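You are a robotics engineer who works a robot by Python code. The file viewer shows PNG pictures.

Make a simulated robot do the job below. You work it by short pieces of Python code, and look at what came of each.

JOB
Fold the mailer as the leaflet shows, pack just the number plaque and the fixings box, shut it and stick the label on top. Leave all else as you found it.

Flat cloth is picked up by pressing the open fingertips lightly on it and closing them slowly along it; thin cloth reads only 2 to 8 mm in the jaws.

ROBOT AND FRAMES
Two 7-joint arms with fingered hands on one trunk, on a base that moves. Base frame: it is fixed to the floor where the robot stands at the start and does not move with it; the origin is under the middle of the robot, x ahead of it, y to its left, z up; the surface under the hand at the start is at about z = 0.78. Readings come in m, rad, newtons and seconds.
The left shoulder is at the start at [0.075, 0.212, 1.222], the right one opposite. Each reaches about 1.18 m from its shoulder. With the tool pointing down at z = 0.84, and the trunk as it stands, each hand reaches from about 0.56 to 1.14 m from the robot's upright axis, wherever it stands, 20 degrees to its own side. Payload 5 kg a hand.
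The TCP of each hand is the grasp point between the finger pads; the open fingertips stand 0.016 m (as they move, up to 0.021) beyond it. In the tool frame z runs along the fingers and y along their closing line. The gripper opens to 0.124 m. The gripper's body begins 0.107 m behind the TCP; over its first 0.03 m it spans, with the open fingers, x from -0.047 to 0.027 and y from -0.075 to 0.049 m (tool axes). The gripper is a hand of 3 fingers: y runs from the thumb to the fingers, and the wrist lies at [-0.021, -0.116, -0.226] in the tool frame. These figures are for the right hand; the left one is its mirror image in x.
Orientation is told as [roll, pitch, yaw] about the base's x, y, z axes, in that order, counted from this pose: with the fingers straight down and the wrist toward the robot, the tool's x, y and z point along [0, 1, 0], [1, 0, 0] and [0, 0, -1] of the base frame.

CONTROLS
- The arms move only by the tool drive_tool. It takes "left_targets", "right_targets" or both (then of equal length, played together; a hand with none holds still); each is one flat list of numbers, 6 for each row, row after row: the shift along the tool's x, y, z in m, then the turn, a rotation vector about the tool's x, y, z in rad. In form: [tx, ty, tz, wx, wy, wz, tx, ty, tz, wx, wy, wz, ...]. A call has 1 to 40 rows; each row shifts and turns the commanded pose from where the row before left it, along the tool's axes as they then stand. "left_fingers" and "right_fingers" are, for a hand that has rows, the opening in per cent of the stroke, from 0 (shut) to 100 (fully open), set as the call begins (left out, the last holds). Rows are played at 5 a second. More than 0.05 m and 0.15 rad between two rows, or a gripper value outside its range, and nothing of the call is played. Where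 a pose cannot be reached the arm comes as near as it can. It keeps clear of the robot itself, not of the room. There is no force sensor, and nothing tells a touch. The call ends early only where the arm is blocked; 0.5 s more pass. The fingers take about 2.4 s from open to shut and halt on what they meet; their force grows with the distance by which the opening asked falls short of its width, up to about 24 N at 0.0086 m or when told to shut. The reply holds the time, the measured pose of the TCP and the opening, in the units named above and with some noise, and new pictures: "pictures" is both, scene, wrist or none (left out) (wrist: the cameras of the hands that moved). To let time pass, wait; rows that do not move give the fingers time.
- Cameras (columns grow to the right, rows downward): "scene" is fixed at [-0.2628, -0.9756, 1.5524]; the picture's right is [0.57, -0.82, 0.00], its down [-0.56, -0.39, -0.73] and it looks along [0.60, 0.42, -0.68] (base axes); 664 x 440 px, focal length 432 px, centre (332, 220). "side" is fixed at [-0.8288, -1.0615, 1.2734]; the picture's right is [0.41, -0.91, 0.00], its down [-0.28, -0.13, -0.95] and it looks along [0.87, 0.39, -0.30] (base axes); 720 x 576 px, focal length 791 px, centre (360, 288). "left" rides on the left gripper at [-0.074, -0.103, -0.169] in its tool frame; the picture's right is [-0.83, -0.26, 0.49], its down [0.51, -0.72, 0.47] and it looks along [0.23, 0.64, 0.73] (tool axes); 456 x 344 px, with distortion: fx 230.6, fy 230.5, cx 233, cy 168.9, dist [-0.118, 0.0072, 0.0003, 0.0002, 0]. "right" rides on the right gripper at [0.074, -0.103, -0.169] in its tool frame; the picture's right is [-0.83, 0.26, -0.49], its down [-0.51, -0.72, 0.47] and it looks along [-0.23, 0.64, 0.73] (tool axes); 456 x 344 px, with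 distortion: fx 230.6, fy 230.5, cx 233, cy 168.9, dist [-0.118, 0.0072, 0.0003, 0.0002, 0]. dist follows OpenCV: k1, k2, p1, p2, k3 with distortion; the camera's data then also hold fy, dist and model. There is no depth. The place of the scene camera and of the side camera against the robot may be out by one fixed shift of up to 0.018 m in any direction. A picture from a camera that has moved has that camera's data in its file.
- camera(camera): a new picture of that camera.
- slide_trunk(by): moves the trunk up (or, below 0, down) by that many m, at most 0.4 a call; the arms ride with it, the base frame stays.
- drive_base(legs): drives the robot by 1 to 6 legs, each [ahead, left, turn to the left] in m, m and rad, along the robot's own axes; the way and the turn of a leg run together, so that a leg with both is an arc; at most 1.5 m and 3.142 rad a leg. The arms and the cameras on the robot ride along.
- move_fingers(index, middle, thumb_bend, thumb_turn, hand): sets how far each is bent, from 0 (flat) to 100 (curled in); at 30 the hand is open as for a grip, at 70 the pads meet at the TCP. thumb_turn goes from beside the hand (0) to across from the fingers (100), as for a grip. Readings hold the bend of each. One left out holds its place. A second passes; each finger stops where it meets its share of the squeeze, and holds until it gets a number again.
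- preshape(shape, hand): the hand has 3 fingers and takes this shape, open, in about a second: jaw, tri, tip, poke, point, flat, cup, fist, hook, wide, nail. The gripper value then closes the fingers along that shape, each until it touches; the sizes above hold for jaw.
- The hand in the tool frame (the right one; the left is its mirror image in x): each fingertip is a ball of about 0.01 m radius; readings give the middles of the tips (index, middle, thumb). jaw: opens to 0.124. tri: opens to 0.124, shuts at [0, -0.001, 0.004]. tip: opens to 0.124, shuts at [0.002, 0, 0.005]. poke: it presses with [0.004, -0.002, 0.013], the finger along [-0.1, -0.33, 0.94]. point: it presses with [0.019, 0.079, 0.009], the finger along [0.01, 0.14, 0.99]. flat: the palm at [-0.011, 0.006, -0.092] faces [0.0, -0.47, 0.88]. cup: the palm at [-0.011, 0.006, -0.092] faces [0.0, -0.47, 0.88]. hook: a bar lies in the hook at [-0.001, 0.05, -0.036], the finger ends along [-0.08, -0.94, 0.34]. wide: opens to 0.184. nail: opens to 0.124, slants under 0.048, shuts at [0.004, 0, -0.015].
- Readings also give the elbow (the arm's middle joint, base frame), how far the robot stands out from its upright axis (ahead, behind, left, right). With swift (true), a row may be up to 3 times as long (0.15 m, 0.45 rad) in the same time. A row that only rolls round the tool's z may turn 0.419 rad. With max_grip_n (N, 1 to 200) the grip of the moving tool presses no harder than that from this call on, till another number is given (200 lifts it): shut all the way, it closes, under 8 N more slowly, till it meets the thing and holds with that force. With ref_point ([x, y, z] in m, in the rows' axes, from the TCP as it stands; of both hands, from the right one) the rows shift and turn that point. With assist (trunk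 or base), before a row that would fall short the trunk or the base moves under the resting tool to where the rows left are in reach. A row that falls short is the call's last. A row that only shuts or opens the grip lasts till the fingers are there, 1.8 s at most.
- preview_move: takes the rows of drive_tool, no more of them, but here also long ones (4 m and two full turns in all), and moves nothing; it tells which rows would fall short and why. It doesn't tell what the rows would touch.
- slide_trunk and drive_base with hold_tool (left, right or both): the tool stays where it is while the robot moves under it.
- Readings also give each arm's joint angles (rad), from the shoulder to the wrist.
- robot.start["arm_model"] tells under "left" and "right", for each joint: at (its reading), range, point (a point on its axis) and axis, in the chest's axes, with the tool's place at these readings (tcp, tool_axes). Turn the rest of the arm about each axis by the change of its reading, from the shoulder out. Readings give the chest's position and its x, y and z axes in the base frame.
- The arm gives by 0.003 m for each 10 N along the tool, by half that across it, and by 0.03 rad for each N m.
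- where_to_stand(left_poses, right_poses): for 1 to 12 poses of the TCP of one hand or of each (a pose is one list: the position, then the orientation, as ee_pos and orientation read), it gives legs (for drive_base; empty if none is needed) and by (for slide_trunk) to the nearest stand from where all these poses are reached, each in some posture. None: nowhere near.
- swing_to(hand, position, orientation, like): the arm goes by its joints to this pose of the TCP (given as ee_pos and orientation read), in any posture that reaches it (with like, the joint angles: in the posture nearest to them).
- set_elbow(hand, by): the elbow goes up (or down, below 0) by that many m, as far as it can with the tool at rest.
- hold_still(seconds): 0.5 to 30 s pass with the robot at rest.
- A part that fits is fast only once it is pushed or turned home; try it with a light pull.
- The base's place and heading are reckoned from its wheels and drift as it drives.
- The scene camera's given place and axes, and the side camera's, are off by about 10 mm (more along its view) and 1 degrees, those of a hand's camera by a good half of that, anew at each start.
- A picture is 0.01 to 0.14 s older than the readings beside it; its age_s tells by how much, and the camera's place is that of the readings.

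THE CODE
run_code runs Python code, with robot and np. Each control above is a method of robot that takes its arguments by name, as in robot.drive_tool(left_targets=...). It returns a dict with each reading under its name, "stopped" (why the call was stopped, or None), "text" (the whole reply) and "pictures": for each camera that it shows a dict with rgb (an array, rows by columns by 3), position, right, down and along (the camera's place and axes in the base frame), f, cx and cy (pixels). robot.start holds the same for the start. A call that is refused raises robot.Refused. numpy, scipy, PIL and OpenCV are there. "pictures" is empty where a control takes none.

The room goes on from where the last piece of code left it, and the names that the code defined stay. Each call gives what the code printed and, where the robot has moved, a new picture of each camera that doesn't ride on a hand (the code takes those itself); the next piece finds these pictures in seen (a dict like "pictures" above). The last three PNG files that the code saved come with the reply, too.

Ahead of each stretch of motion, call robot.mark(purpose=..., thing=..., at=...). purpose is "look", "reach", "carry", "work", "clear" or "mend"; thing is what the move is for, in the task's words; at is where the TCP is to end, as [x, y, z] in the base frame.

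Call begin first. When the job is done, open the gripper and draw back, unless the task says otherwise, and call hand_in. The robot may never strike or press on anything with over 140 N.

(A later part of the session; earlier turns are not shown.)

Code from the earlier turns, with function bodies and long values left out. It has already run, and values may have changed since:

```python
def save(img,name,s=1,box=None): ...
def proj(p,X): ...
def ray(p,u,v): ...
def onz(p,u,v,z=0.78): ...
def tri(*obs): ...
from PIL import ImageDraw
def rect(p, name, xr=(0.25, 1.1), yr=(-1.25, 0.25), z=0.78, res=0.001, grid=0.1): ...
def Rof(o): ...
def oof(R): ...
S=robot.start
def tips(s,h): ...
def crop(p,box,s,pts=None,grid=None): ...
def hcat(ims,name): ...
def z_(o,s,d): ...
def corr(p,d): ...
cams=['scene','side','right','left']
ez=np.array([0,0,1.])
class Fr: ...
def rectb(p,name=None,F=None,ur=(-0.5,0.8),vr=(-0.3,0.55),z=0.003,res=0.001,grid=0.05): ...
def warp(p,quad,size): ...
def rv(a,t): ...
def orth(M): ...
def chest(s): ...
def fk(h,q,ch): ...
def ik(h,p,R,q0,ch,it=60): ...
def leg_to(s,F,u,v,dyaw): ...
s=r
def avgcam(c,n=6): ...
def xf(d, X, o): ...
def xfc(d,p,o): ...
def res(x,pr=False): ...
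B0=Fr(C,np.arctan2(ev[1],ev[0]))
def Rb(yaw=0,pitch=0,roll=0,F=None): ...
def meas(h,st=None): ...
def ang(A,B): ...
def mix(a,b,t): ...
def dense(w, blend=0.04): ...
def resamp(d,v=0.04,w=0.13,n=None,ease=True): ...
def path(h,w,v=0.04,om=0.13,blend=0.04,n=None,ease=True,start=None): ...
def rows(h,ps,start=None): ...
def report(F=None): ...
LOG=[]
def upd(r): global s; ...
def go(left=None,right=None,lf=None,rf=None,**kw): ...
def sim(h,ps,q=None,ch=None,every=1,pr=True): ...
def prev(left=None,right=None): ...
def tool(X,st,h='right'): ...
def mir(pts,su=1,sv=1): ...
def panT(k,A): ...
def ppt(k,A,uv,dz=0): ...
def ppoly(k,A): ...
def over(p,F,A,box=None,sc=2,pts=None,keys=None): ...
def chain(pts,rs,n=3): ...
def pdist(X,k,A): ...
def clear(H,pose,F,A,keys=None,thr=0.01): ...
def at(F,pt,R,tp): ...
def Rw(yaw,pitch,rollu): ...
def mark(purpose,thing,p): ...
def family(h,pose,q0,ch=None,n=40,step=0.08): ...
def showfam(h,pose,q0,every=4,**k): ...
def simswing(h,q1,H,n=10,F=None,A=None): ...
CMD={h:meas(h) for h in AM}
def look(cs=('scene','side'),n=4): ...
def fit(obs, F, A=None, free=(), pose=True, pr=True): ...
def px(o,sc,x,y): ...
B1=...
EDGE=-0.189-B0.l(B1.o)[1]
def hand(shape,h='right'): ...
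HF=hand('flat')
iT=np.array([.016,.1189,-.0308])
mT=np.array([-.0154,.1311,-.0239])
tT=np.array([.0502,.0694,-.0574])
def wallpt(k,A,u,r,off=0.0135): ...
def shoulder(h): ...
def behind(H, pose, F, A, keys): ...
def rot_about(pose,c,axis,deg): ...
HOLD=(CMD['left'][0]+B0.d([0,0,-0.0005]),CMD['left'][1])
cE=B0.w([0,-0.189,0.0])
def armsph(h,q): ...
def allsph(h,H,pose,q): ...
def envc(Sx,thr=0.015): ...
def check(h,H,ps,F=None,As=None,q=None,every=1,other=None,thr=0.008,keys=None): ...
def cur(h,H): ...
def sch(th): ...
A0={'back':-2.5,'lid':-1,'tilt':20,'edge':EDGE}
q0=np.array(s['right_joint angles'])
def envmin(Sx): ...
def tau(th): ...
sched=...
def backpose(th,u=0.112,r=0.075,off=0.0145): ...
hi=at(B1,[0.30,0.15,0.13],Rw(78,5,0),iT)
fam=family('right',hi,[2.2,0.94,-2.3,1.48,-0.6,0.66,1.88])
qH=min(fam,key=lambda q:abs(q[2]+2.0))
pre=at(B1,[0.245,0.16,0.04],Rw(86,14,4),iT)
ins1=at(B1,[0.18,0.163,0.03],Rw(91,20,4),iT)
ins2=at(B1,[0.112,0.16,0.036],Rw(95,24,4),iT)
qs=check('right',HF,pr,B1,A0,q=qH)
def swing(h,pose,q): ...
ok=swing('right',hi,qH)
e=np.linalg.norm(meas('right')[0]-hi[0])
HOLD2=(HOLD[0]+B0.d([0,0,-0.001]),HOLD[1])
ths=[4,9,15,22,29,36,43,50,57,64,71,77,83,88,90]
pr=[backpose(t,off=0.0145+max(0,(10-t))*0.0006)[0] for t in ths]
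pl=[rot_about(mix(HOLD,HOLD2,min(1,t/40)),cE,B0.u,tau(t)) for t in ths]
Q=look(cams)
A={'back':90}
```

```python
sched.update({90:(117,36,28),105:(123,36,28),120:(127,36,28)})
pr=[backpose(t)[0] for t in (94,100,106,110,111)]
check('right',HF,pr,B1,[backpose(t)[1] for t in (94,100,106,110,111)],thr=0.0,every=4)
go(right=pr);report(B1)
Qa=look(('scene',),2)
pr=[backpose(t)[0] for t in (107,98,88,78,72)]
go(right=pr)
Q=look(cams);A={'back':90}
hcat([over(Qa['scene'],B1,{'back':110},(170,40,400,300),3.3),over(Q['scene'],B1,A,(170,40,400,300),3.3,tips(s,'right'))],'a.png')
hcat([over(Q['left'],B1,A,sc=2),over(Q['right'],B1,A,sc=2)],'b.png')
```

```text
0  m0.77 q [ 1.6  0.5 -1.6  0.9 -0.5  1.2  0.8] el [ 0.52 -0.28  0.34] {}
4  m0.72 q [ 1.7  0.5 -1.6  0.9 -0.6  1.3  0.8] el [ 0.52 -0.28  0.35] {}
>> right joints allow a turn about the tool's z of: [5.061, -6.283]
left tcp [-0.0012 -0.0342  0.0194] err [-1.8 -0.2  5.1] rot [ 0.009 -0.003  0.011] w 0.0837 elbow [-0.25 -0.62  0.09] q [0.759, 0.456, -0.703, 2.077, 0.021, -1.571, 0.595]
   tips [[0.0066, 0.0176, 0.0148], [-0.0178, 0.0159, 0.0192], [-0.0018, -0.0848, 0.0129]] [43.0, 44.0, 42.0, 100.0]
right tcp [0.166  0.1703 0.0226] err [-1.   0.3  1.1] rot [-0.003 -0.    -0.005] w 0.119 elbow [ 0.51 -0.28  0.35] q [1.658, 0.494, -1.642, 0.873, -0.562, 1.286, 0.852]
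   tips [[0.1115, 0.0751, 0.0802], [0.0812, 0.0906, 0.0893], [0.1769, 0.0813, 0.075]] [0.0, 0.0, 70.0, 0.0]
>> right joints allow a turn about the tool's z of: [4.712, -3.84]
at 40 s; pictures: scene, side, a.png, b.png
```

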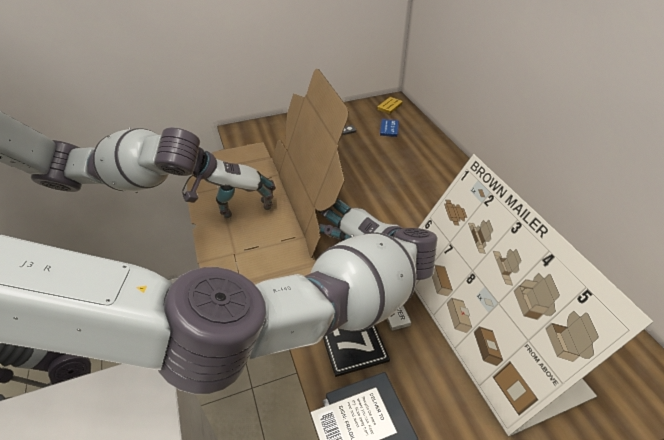

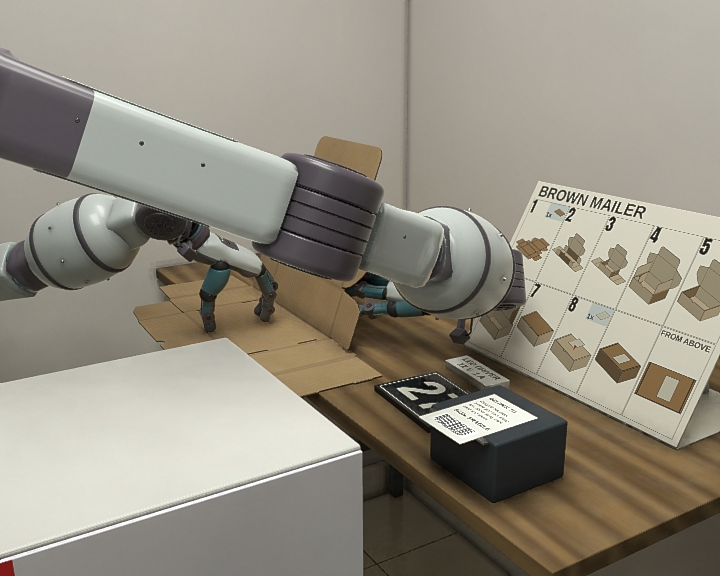

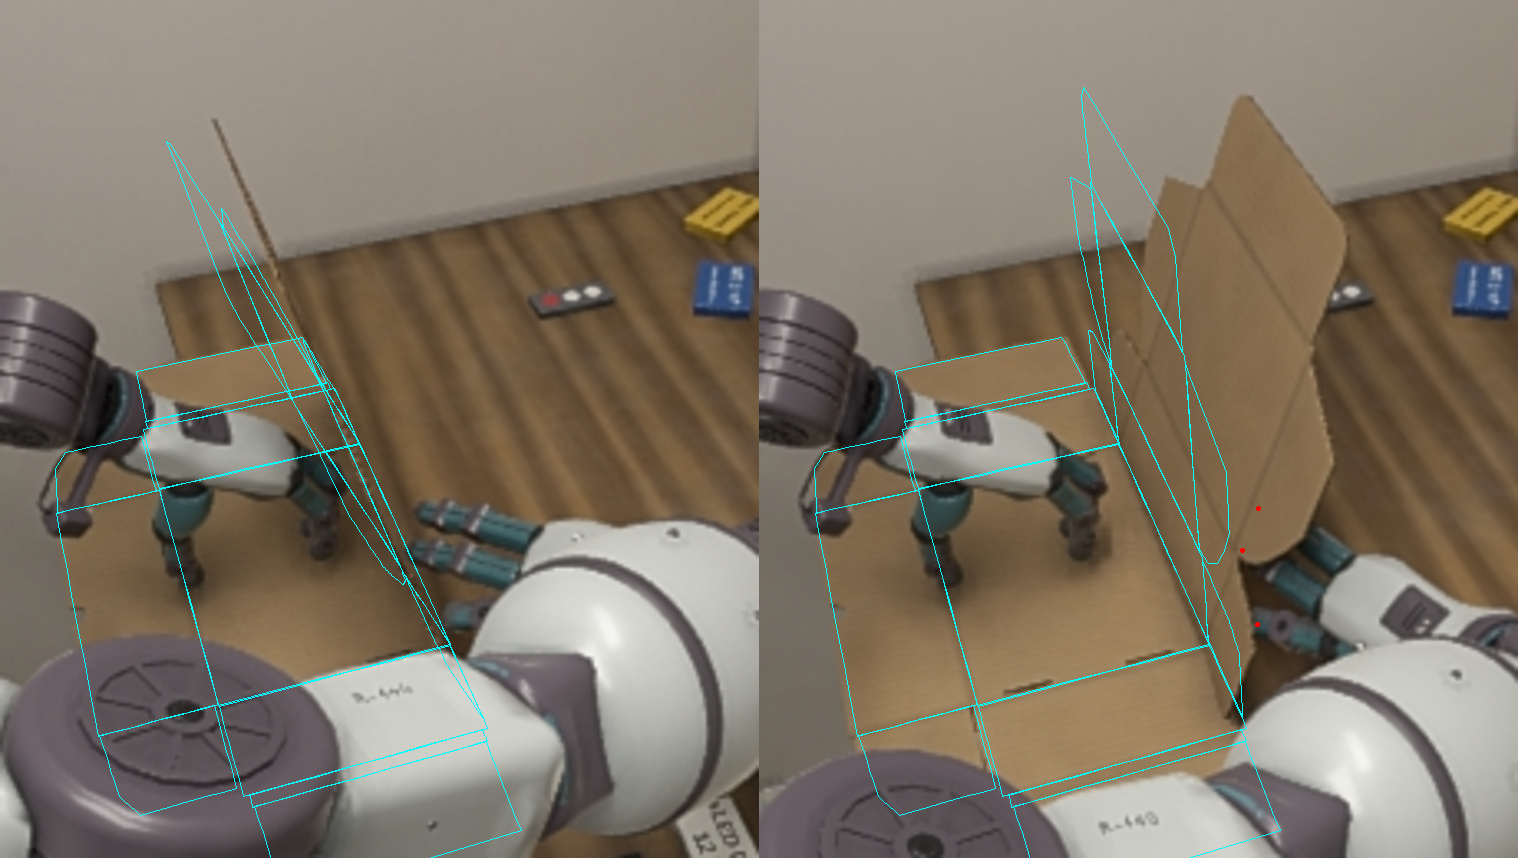

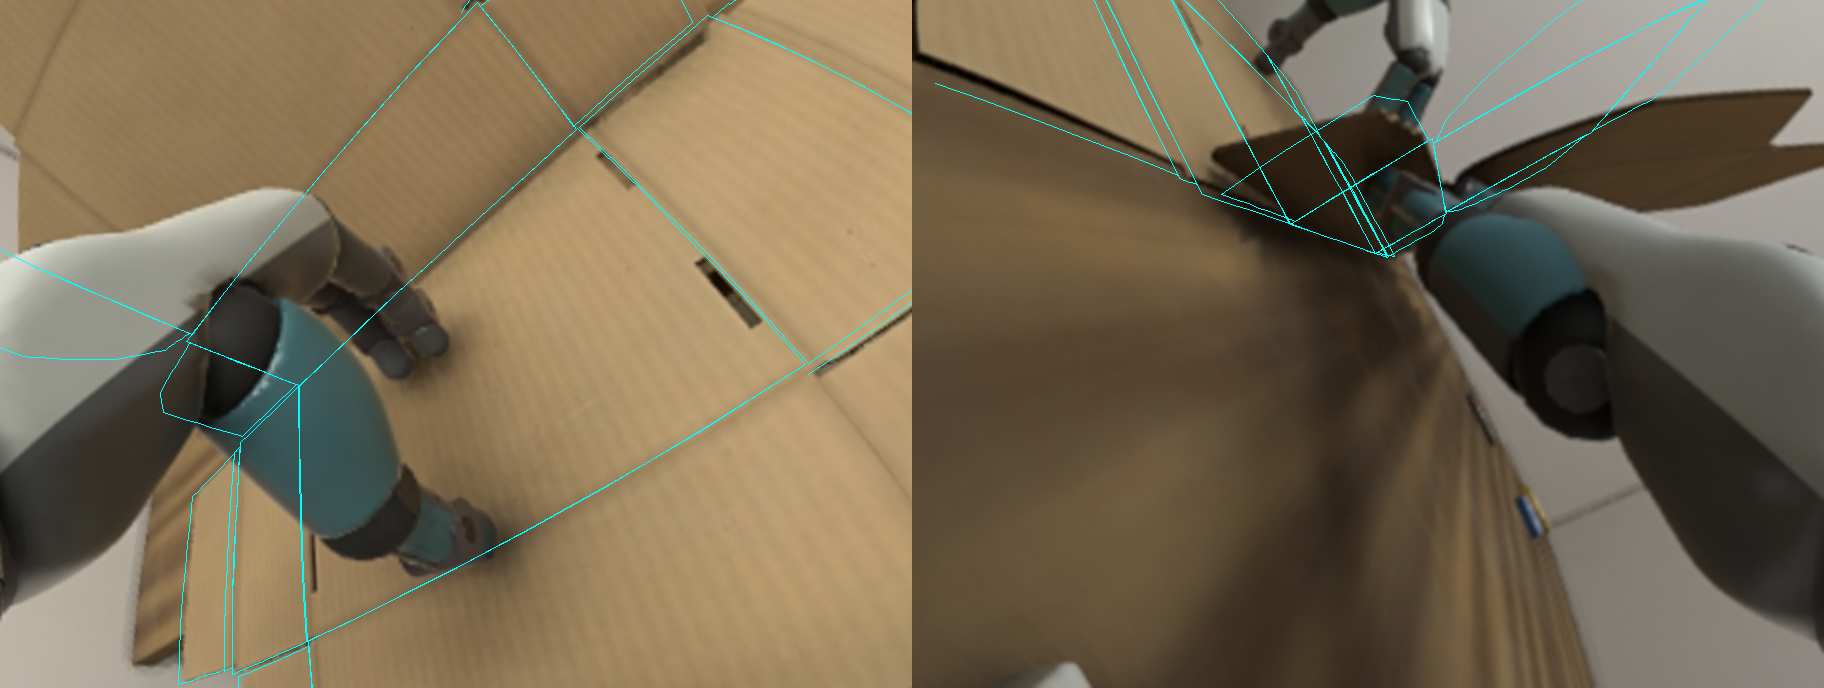

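```python
Sc=Q['scene'];L_=Q['left'];o=(170,40)
def p2(x,y): return px(o,3.3,x-759,y)
base_obs=[(L_,'base',(.126,.063),px((0,0),2,600,155)),(L_,'base',(.126,-.028),px((0,0),2,700,262)),(L_,'base',(.126,-.063),px((0,0),2,757,324)),(L_,'base',(.131,-.089),px((0,0),2,816,371)),(L_,'base',(-.131,-.088),px((0,0),2,312,648)),(Sc,'base',(.126,.028),p2(1125,664)),(Sc,'base',(.126,-.028),p2(1052,683)),(Sc,'siL',(-.313,.08),p2(1062,339))]
B1,A=fit(base_obs+[(Sc,'lfL',(-.202,.308),p2(1168,178)),(Sc,'lid',(-.12,.343),p2(1208,188)),(Sc,'lid',(.12,.343),p2(1312,345)),(Sc,'lfR',(.202,.308),p2(1333,463)),(Sc,'lid',(.122,.175),p2(1240,558)),(Sc,'tuck',(-.112,.42),p2(1245,97)),(L_,'ebR',(.211,.091),px((0,0),2,708,36))],B1,{'back':70},free=('back','lid','tuck','ebR'))
print(clear(HF,meas('right'),B1,A,thr=0.02));report(B1)
for a in (100,102,104,106): print(a,(proj(Qa['scene'],B1.w(ppt('tuck',{'back':a},(-.112,.42))))-o)*3.3)
crop(Q['right'],(130,30,330,150),6,tips(s,'right')).save('a.png')
crop(Q['side'],(320,255,440,365),9,tips(s,'right')).save('b.png')
```

```text
res [[-1.3, -0.3], [-0.4, -0.7], [-0.4, 0.2], [2.7, 1.8], [-1.1, -0.8], [0.2, -0.1], [0.0, -0.1], [-0.5, 0.0], [-1.3, 0.4], [-0.9, -0.8], [0.3, 1.8], [2.2, 1.3], [-0.3, -2.1], [0.1, -0.3], [0.0, -7.8]] 
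frame [-0.0009 -0.1549  0.    ] yaw -0.33 {'back': 67.6, 'lid': 2.3, 'tuck': -4.9, 'ebR': 7.5}
{'back': (-4, 19, 'out'), 'lid': (-1, 18, 'out'), 'ebR': (-2, 29, 'out'), 'lfR': (0, 17, 'out')}
left tcp [-0.0035 -0.0302  0.0193] err [-2.1  0.2  5. ] rot [ 0.006 -0.003  0.008] w 0.082 elbow [-0.25 -0.62  0.09] q [0.761, 0.456, -0.702, 2.075, 0.028, -1.571, 0.592]
   tips [[0.004, 0.0209, 0.0144], [-0.0203, 0.02, 0.019], [-0.0041, -0.0808, 0.0129]] [44.0, 44.0, 44.0, 99.0]
right tcp [0.1762 0.207  0.0071] err [-0.5 -0.5  0.6] rot [-0.002 -0.002  0.003] w 0.119 elbow [ 0.54 -0.3   0.32] q [1.557, 0.539, -1.532, 0.853, -0.449, 1.148, 0.819]
   tips [[0.1097, 0.1273, 0.072], [0.0857, 0.1487, 0.0871], [0.1736, 0.117, 0.0586]] [1.0, 0.0, 32.0, 0.0]
100 [240.08202207 110.49628185]
102 [224.47918336 116.1104595 ]
104 [209.05346427 122.2559233 ]
106 [193.83781674 128.92115045]
at 40 s; pictures: a.png, b.png
```

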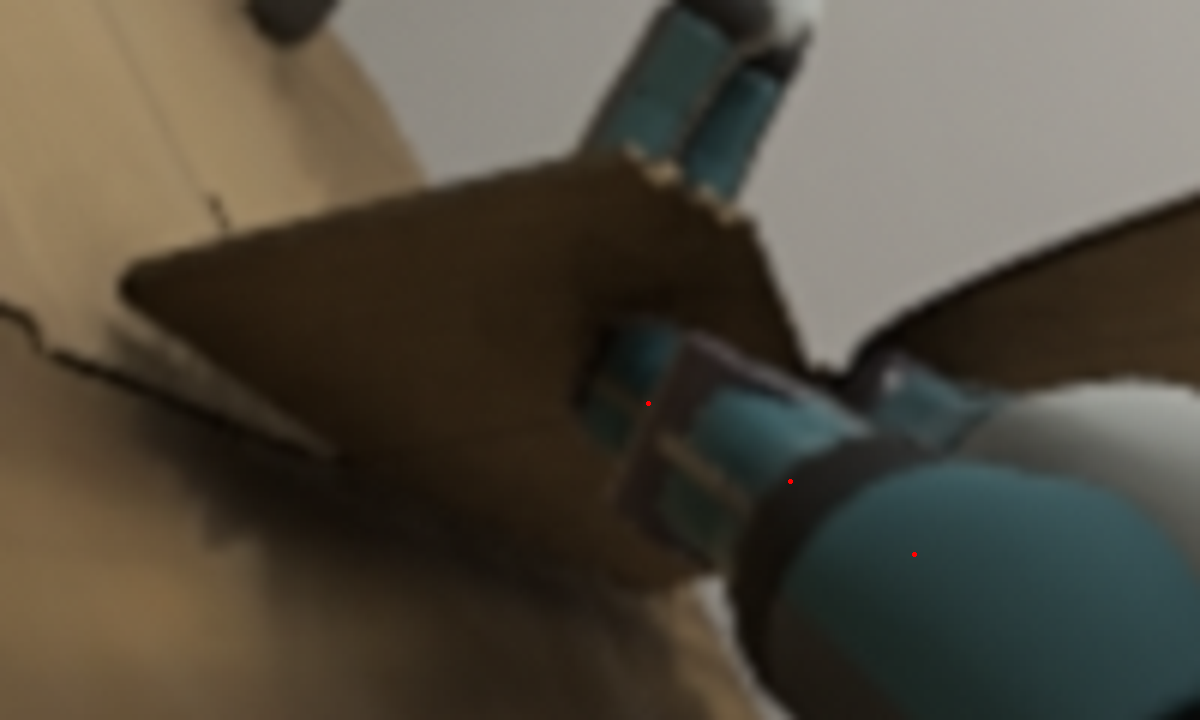

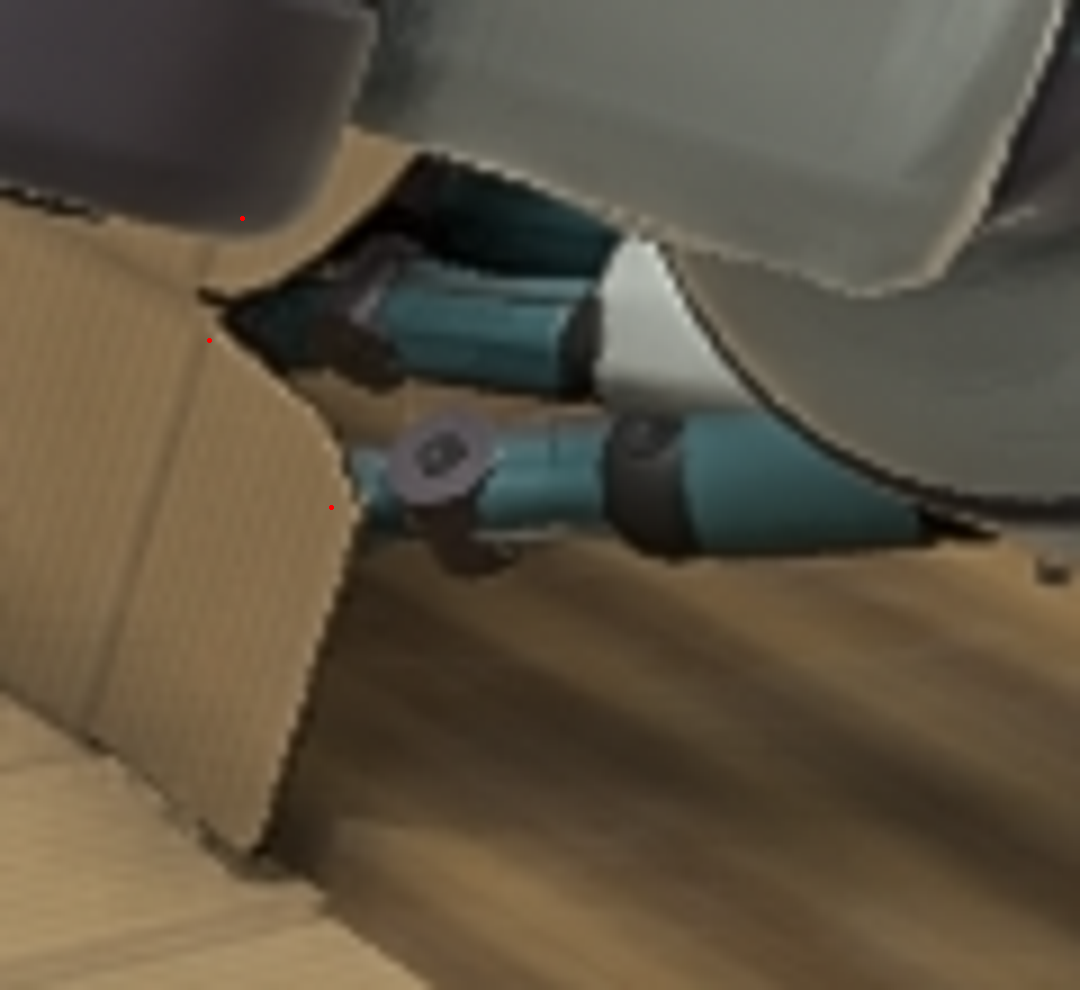

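```python
EDGE=-0.189-B0.l(B1.o)[1]
def tau(th): return 0
sched.update({30:(99,22,12),45:(102,27,18),60:(105,33,25)})
ths=(66,60,54);pr=[backpose(t)[0] for t in ths]
check('right',HF,pr+[backpose(t)[0] for t in (45,38)],B1,None)
go(right=pr)
Q=look(cams)
def backang(Q,F,cands=range(30,130,5)):
    im=crop(Q['scene'],(170,30,450,260),4);d=ImageDraw.Draw(im)
    for a in cands:
        x,y=(proj(Q['scene'],F.w(ppt('lid',{'back':a},(-.12,.343))))-(170,30))*4;d.ellipse([x-2,y-2,x+2,y+2],fill=(255,0,0));d.text((x,y-14),str(a),fill=(255,0,0))
    return im
backang(Q,B1).save('a.png');crop(Q['right'],(100,20,340,160),5,tips(s,'right')).save('b.png');print(s['clock'])
```

```text
0  m0.85 q [ 1.6  0.6 -1.5  0.9 -0.5  1.1  0.8] el [ 0.55 -0.3   0.32] {}
1  m0.86 q [ 1.5  0.6 -1.5  0.9 -0.4  1.1  0.9] el [ 0.55 -0.3   0.32] {}
2  m0.86 q [ 1.6  0.6 -1.6  0.9 -0.5  1.   0.9] el [ 0.55 -0.3   0.32] {}
3  m0.87 q [ 1.6  0.6 -1.6  0.9 -0.5  1.   1. ] el [ 0.55 -0.3   0.32] {}
4  m0.87 q [ 1.6  0.6 -1.6  0.9 -0.5  1.   1.1] el [ 0.55 -0.3   0.32] {}
>> right joints allow a turn about the tool's z of: [4.712, -4.014]
41.4
at 41 s; pictures: scene, side, a.png, b.png
```

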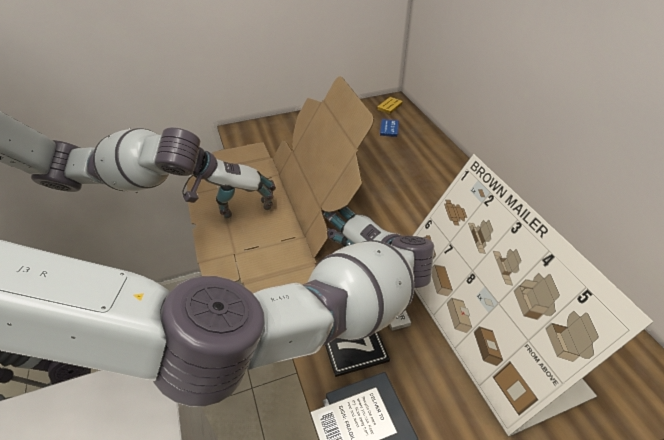

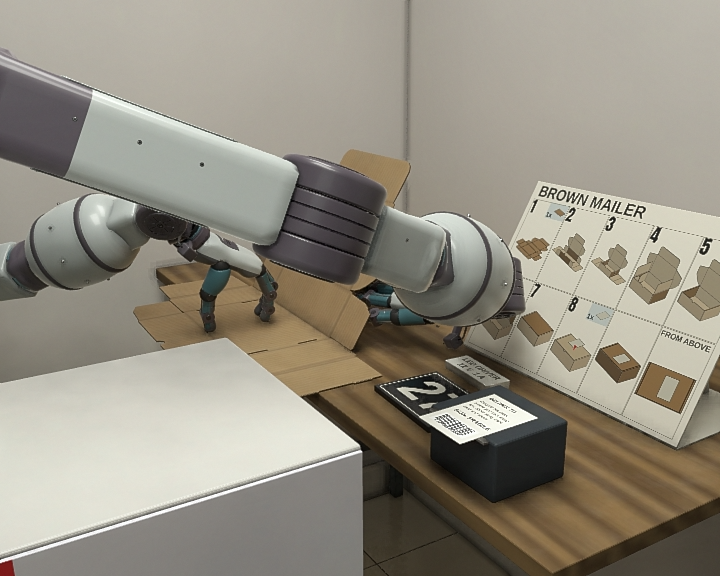

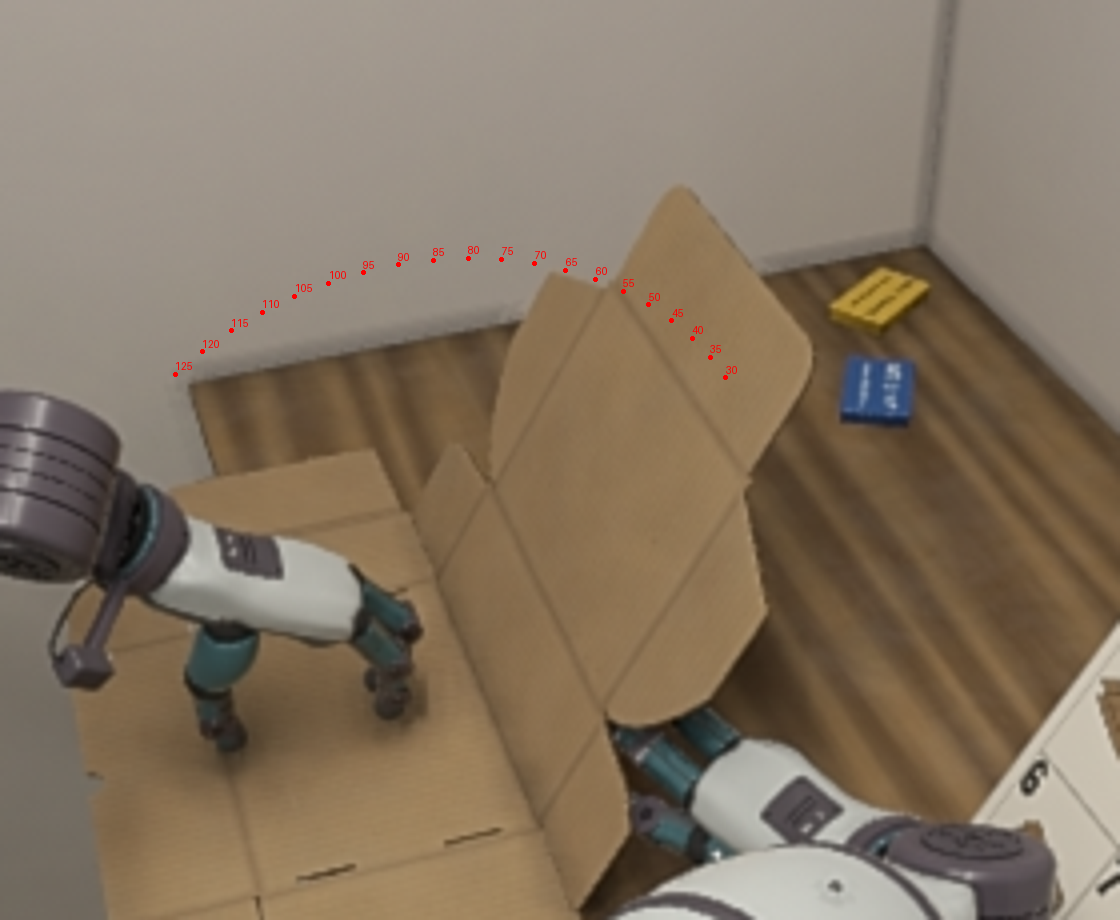

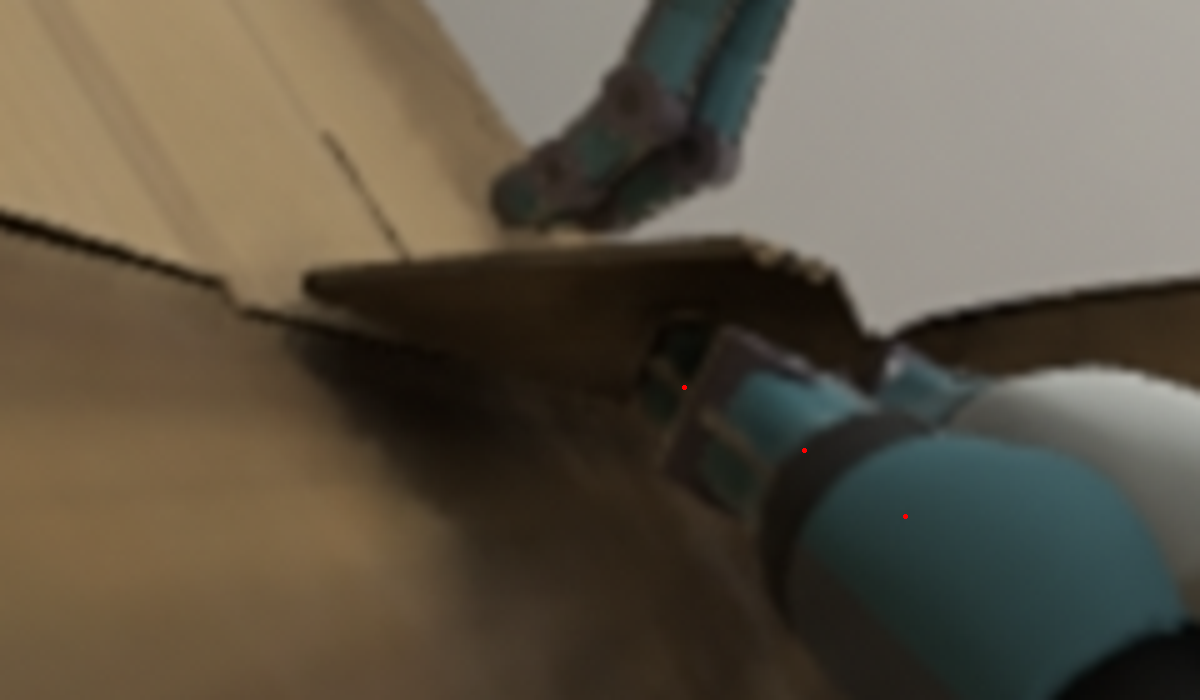

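```python
print(clear(HF,meas('right'),B1,{'back':57},thr=0.02))
go(right=[backpose(t)[0] for t in (50,46)])
Q=look(cams)
backang(Q,B1).save('a.png');hcat([crop(Q['right'],(100,20,340,160),4,tips(s,'right')),over(Q['left'],B1,{'back':57},(200,0,456,200),3)],'b.png');print(s['clock'])
```

```text
{'back': (5, 19, 'out'), 'lid': (9, 17, 'out'), 'ebR': (-5, 29, 'out'), 'lfR': (10, 16, 'out')}
>> right joints allow a turn about the tool's z of: [4.363, -4.014]
42.1
at 42 s; pictures: scene, side, a.png, b.png
```

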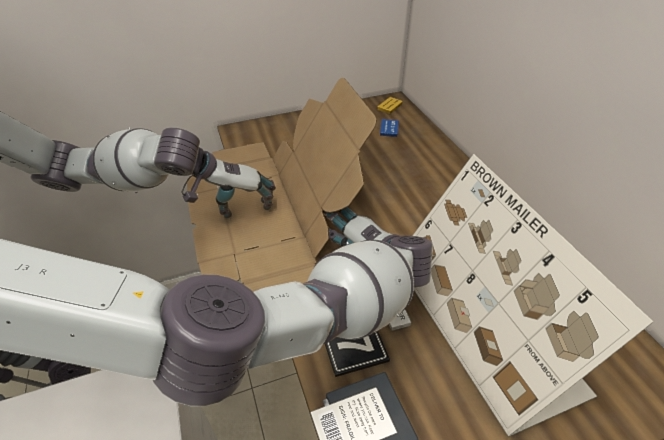

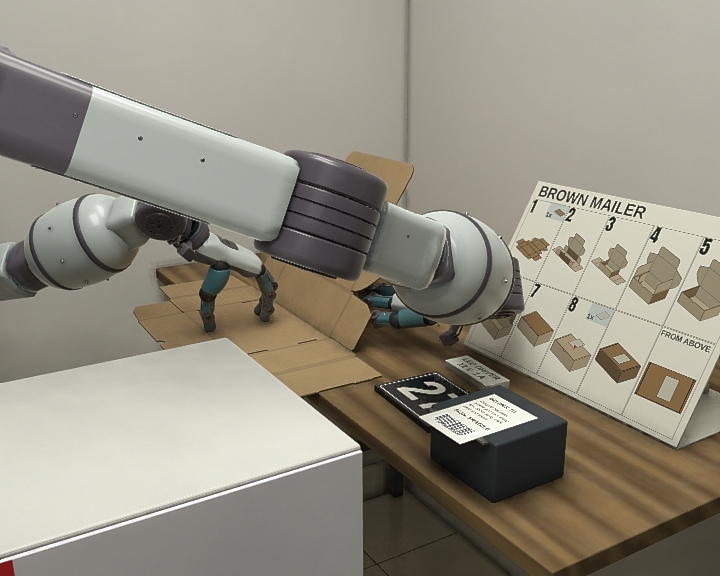

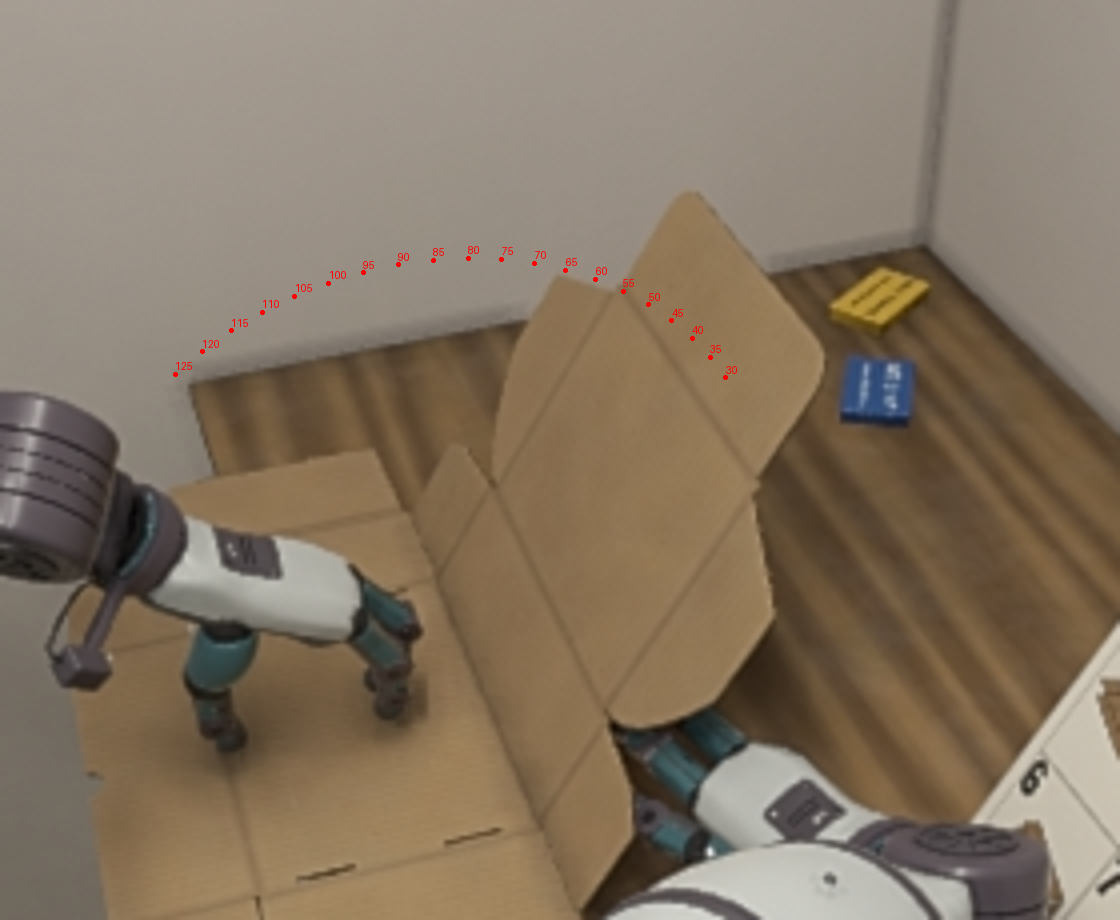

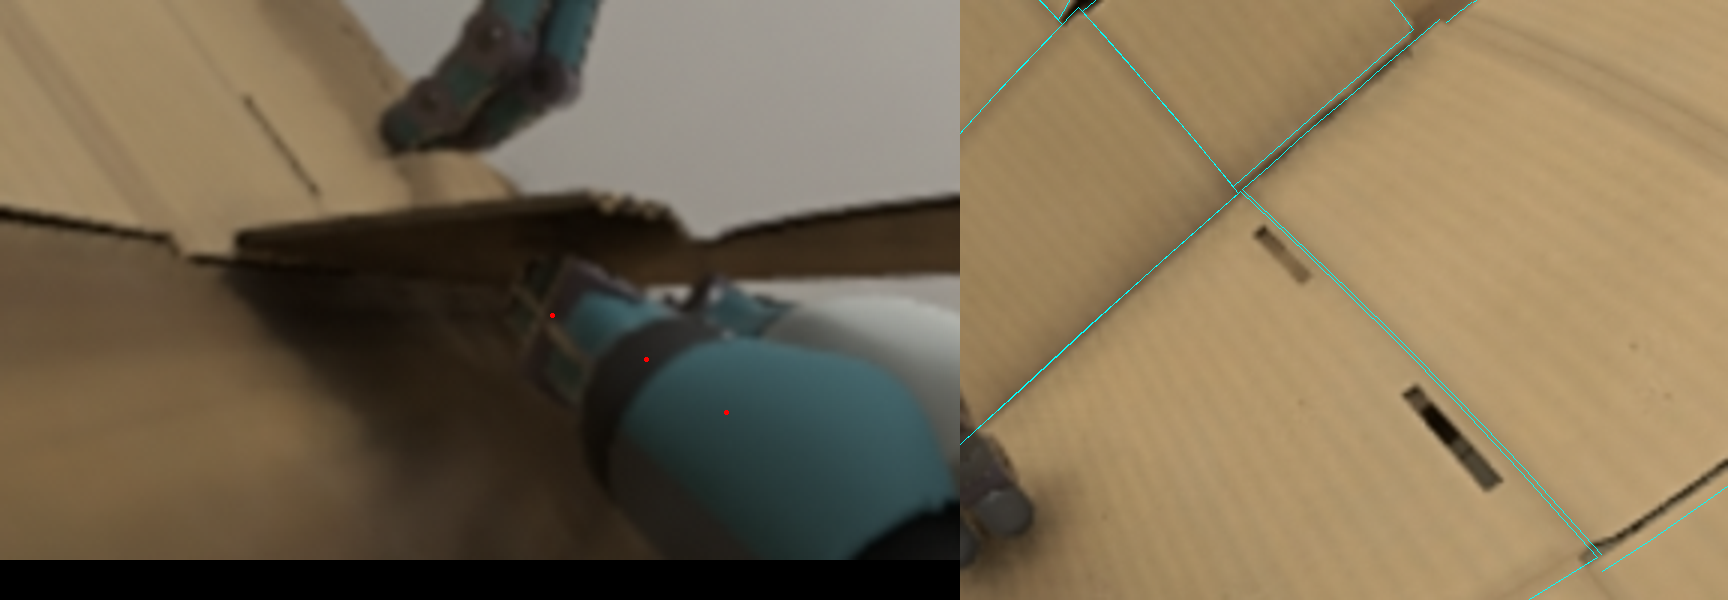

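```python
import io,contextlib
def upd(r):
    global s
    s=r;LOG.append({k:v for k,v in r.items() if k!='pictures'})
    if r['stopped']: print('STOPPED',r['stopped'])
    for l in r['text'].split('\n'):
        if l.split(':')[0] not in S and l.strip() and 'joints allow' not in l: print('>>',l)
    return r
mark('work','mailer back wall',CMD['left'][0]+B0.d([0,-0.03,0.022]))
go(left=path('left',[(CMD['left'][0]+B0.d([0,0,0.012]),CMD['left'][1]),(CMD['left'][0]+B0.d([0,-0.03,0.026]),CMD['left'][1])],v=0.02))
upd(robot.move_fingers(hand='left',index=20,middle=20,thumb_bend=30,thumb_turn=8));report(B1);print(s['left_fingertips'])
Q=look(cams)
crop(Q['side'],(120,180,330,370),5,tips(s,'left')).save('a.png');over(Q['left'],B1,{'back':55},sc=2.5).save('b.png')
```

```text
left tcp [-0.0038 -0.0598  0.0389] err [-2.6  0.5 -1.4] rot [ 0.    -0.001  0.001] w 0.1535 elbow [-0.26 -0.63  0.09] q [0.735, 0.476, -0.693, 2.169, 0.03, -1.637, 0.588]
   tips [[0.0061, 0.0274, 0.0419], [-0.0202, 0.0336, 0.0439], [0.0563, -0.1331, 0.0333]] [20.0, 20.0, 23.0, 68.0]
right tcp [ 0.1958  0.2116 -0.0198] err [-1.8  1.4  0.1] rot [-0.     0.006 -0.001] w 0.119 elbow [ 0.55 -0.3   0.32] q [1.566, 0.571, -1.587, 0.901, -0.468, 1.009, 1.007]
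   tips [[0.111, 0.1514, 0.0469], [0.0901, 0.1784, 0.0559], [0.173, 0.1313, 0.041]] [1.0, 0.0, 71.0, 0.0]
[[-0.0102, 0.0872, -0.0025], [0.0158, 0.0936, 0.0011], [-0.0591, -0.0738, -0.009]]
at 45 s; pictures: scene, side, a.png, b.png
```

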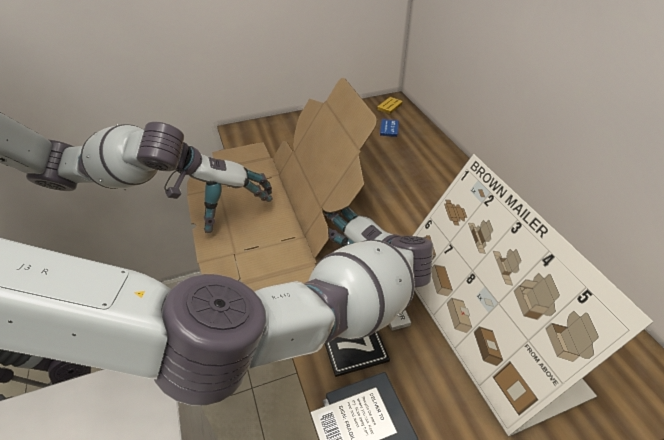

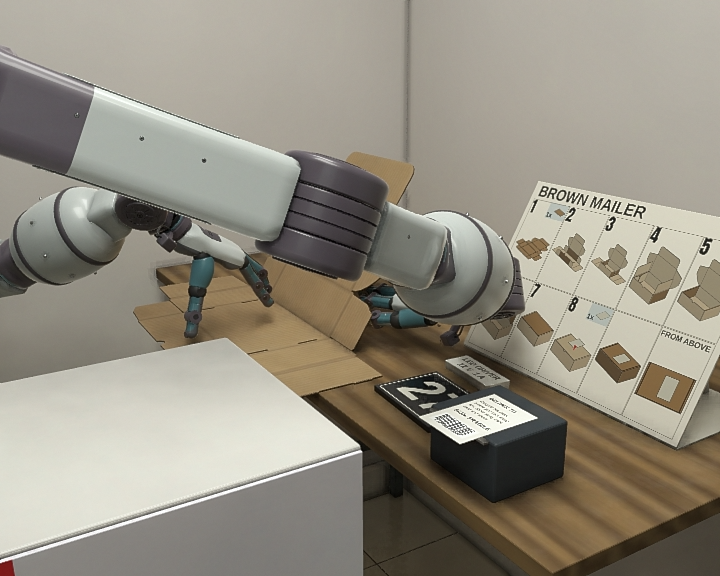

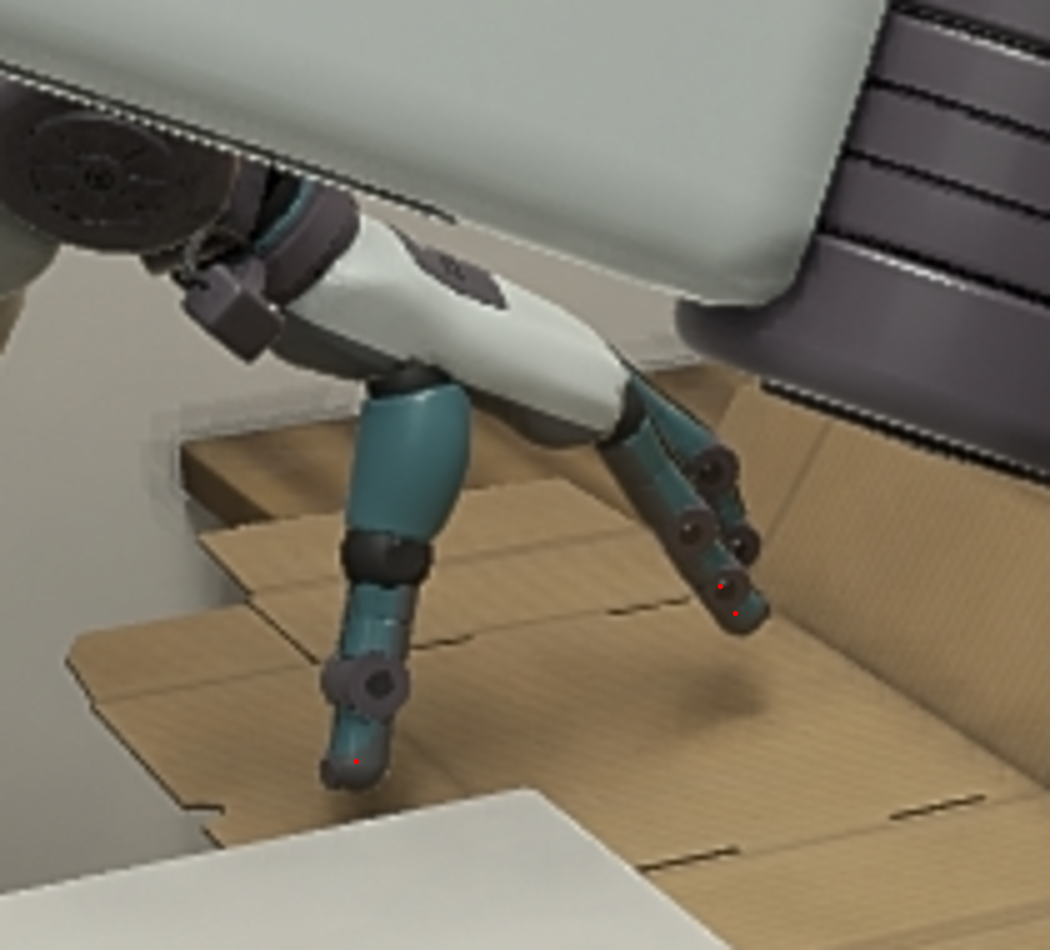

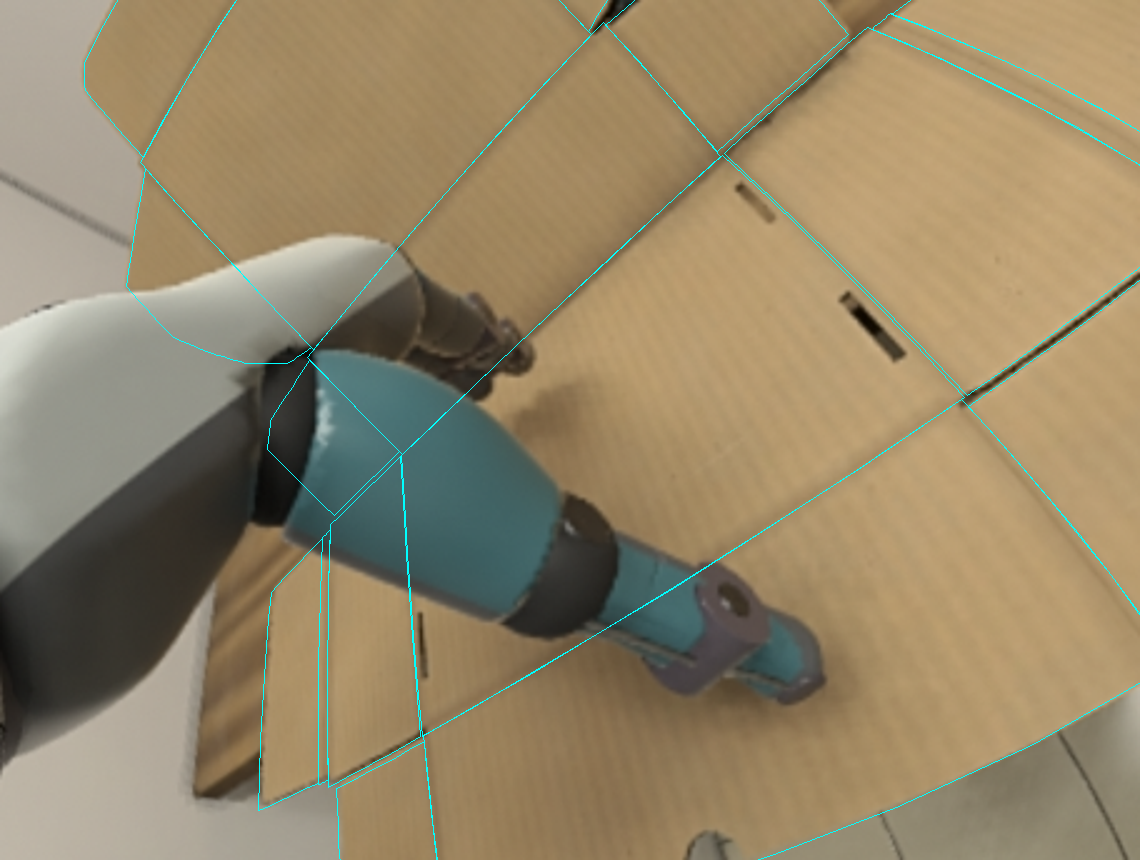

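```python
upd(robot.hold_still(seconds=1.5));print(s['left_fingertips'],s['left_bend'],s['clock'])
```

```text
[[-0.0103, 0.0877, -0.0036], [0.0158, 0.0936, 0.0011], [-0.1042, -0.0631, -0.0377]] [20.0, 20.0, 33.0, 38.0] 46.8
at 47 s; pictures: scene, side
```

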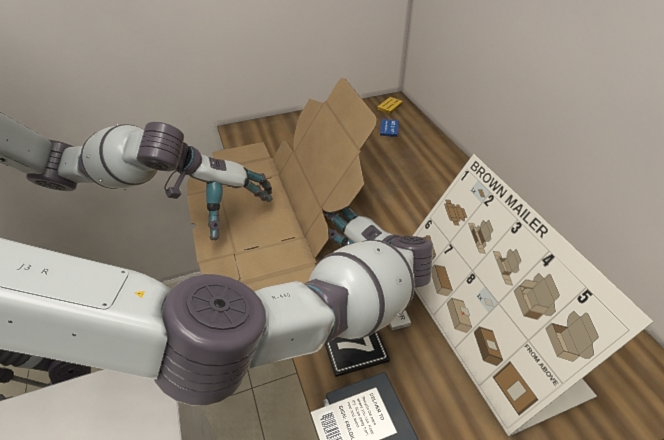

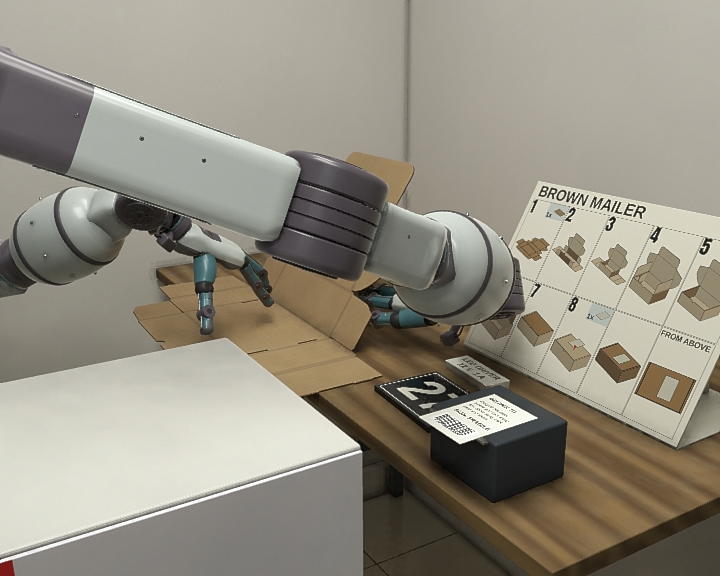

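```python
upd(robot.preshape(shape='flat',hand='left'));print(s['left_fingertips'],s['left_bend'])
HFL=hand('flat','left');mir3=np.array([-1,1,1]);iTL=iT*mir3;mTL=mT*mir3
RH=Rb(-8,8,-3,B1)
print((np.array([iTL,mTL,tT*mir3])@RH.T@B1.M).round(4))
HOLD=at(B1,[-0.01,0.028,0.0138-0.007],RH,mTL)
pl=path('left',[at(B1,[-0.01,0.028,0.04],RH,mTL),HOLD],v=0.02)
check('left',HFL,pl,B1,{'back':55},every=2)
for t in (125,135,145): print(t,clear(HFL,(HOLD[0]+ez*0.007,HOLD[1]),B1,{'back':t},keys=['back','lid','tuck','lfL','lfR'],thr=0.03))
sched.update({45:(104,27,18),60:(109,33,25),75:(114,36,27),90:(119,36,27),105:(125,35,26),120:(130,33,22),140:(134,30,16)})
ths=[50,60,75,90,105,120,128,135]
check('right',HF,[backpose(t)[0] for t in ths],B1,[backpose(t)[1] for t in ths],thr=0.004,other=allsph('left',HFL,HOLD,ik('left',*HOLD,s['left_joint angles'],chest(s))[0]));
```

```text
[[-0.0166, 0.1137, -0.0225], [0.0153, 0.1292, -0.0228], [-0.057, 0.0659, -0.0568]] [3.0, 0.0, 32.0, 10.0]
[[0.03   0.1102 0.0478]
 [0.0012 0.1277 0.0411]
 [0.0551 0.0532 0.069 ]]
0  m0.32 q [ 0.7  0.5 -0.7  2.2  0.1 -1.6  0.6] el [-0.27 -0.65  0.09] {}
2  m0.29 q [ 0.6  0.6 -0.6  2.2  0.2 -1.3  0.6] el [-0.31 -0.72  0.1 ] {}
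4  m0.33 q [ 0.5  0.7 -0.6  2.2  0.2 -1.1  0.6] el [-0.32 -0.75  0.11] {'table': (4, 9), 'base': (1, 9, 'in')}
5  m0.34 q [ 0.5  0.6 -0.6  2.2  0.2 -1.1  0.6] el [-0.32 -0.75  0.1 ] {'table': (-4, 9), 'base': (-7, 9, 'in')}
125 {'table': (4, 9)}
135 {'back': (23, 6, 'in'), 'lid': (25, 5, 'in'), 'table': (4, 9)}
145 {'back': (10, 5, 'in'), 'lid': (9, 3, 'in'), 'tuck': (-7, 46, 'in'), 'table': (4, 9)}
0  m0.81 q [ 1.6  0.5 -1.6  0.8 -0.5  1.1  1. ] el [ 0.54 -0.3   0.32] {'back': (1, 19, 'out'), 'lid': (4, 17, 'out'), 'ebR': (-7, 29, 'out')}
1  m0.78 q [ 1.6  0.5 -1.6  0.8 -0.5  1.1  0.9] el [ 0.53 -0.29  0.32] {'back': (1, 19, 'out'), 'ebR': (-3, 29, 'out')}
2  m0.76 q [ 1.6  0.5 -1.6  0.8 -0.5  1.2  0.8] el [ 0.52 -0.29  0.33] {'back': (2, 19, 'out'), 'ebR': (0, 29, 'out')}
3  m0.74 q [ 1.6  0.5 -1.6  0.8 -0.5  1.3  0.8] el [ 0.52 -0.28  0.34] {'back': (1, 19, 'out'), 'ebR': (2, 29, 'out')}
4  m0.69 q [ 1.7  0.5 -1.6  0.8 -0.6  1.3  0.9] el [ 0.51 -0.28  0.35] {'back': (1, 19, 'out')}
5  m0.63 q [ 1.7  0.5 -1.7  0.8 -0.6  1.4  0.9] el [ 0.5  -0.27  0.35] {'back': (1, 19, 'out')}
6  m0.61 q [ 1.7  0.4 -1.7  0.8 -0.6  1.4  0.9] el [ 0.49 -0.27  0.35] {'back': (1, 19, 'out')}
7  m0.59 q [ 1.7  0.4 -1.7  0.8 -0.6  1.4  0.9] el [ 0.49 -0.27  0.35] {'back': (2, 19, 'out')}
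at 48 s; pictures: scene, side
```

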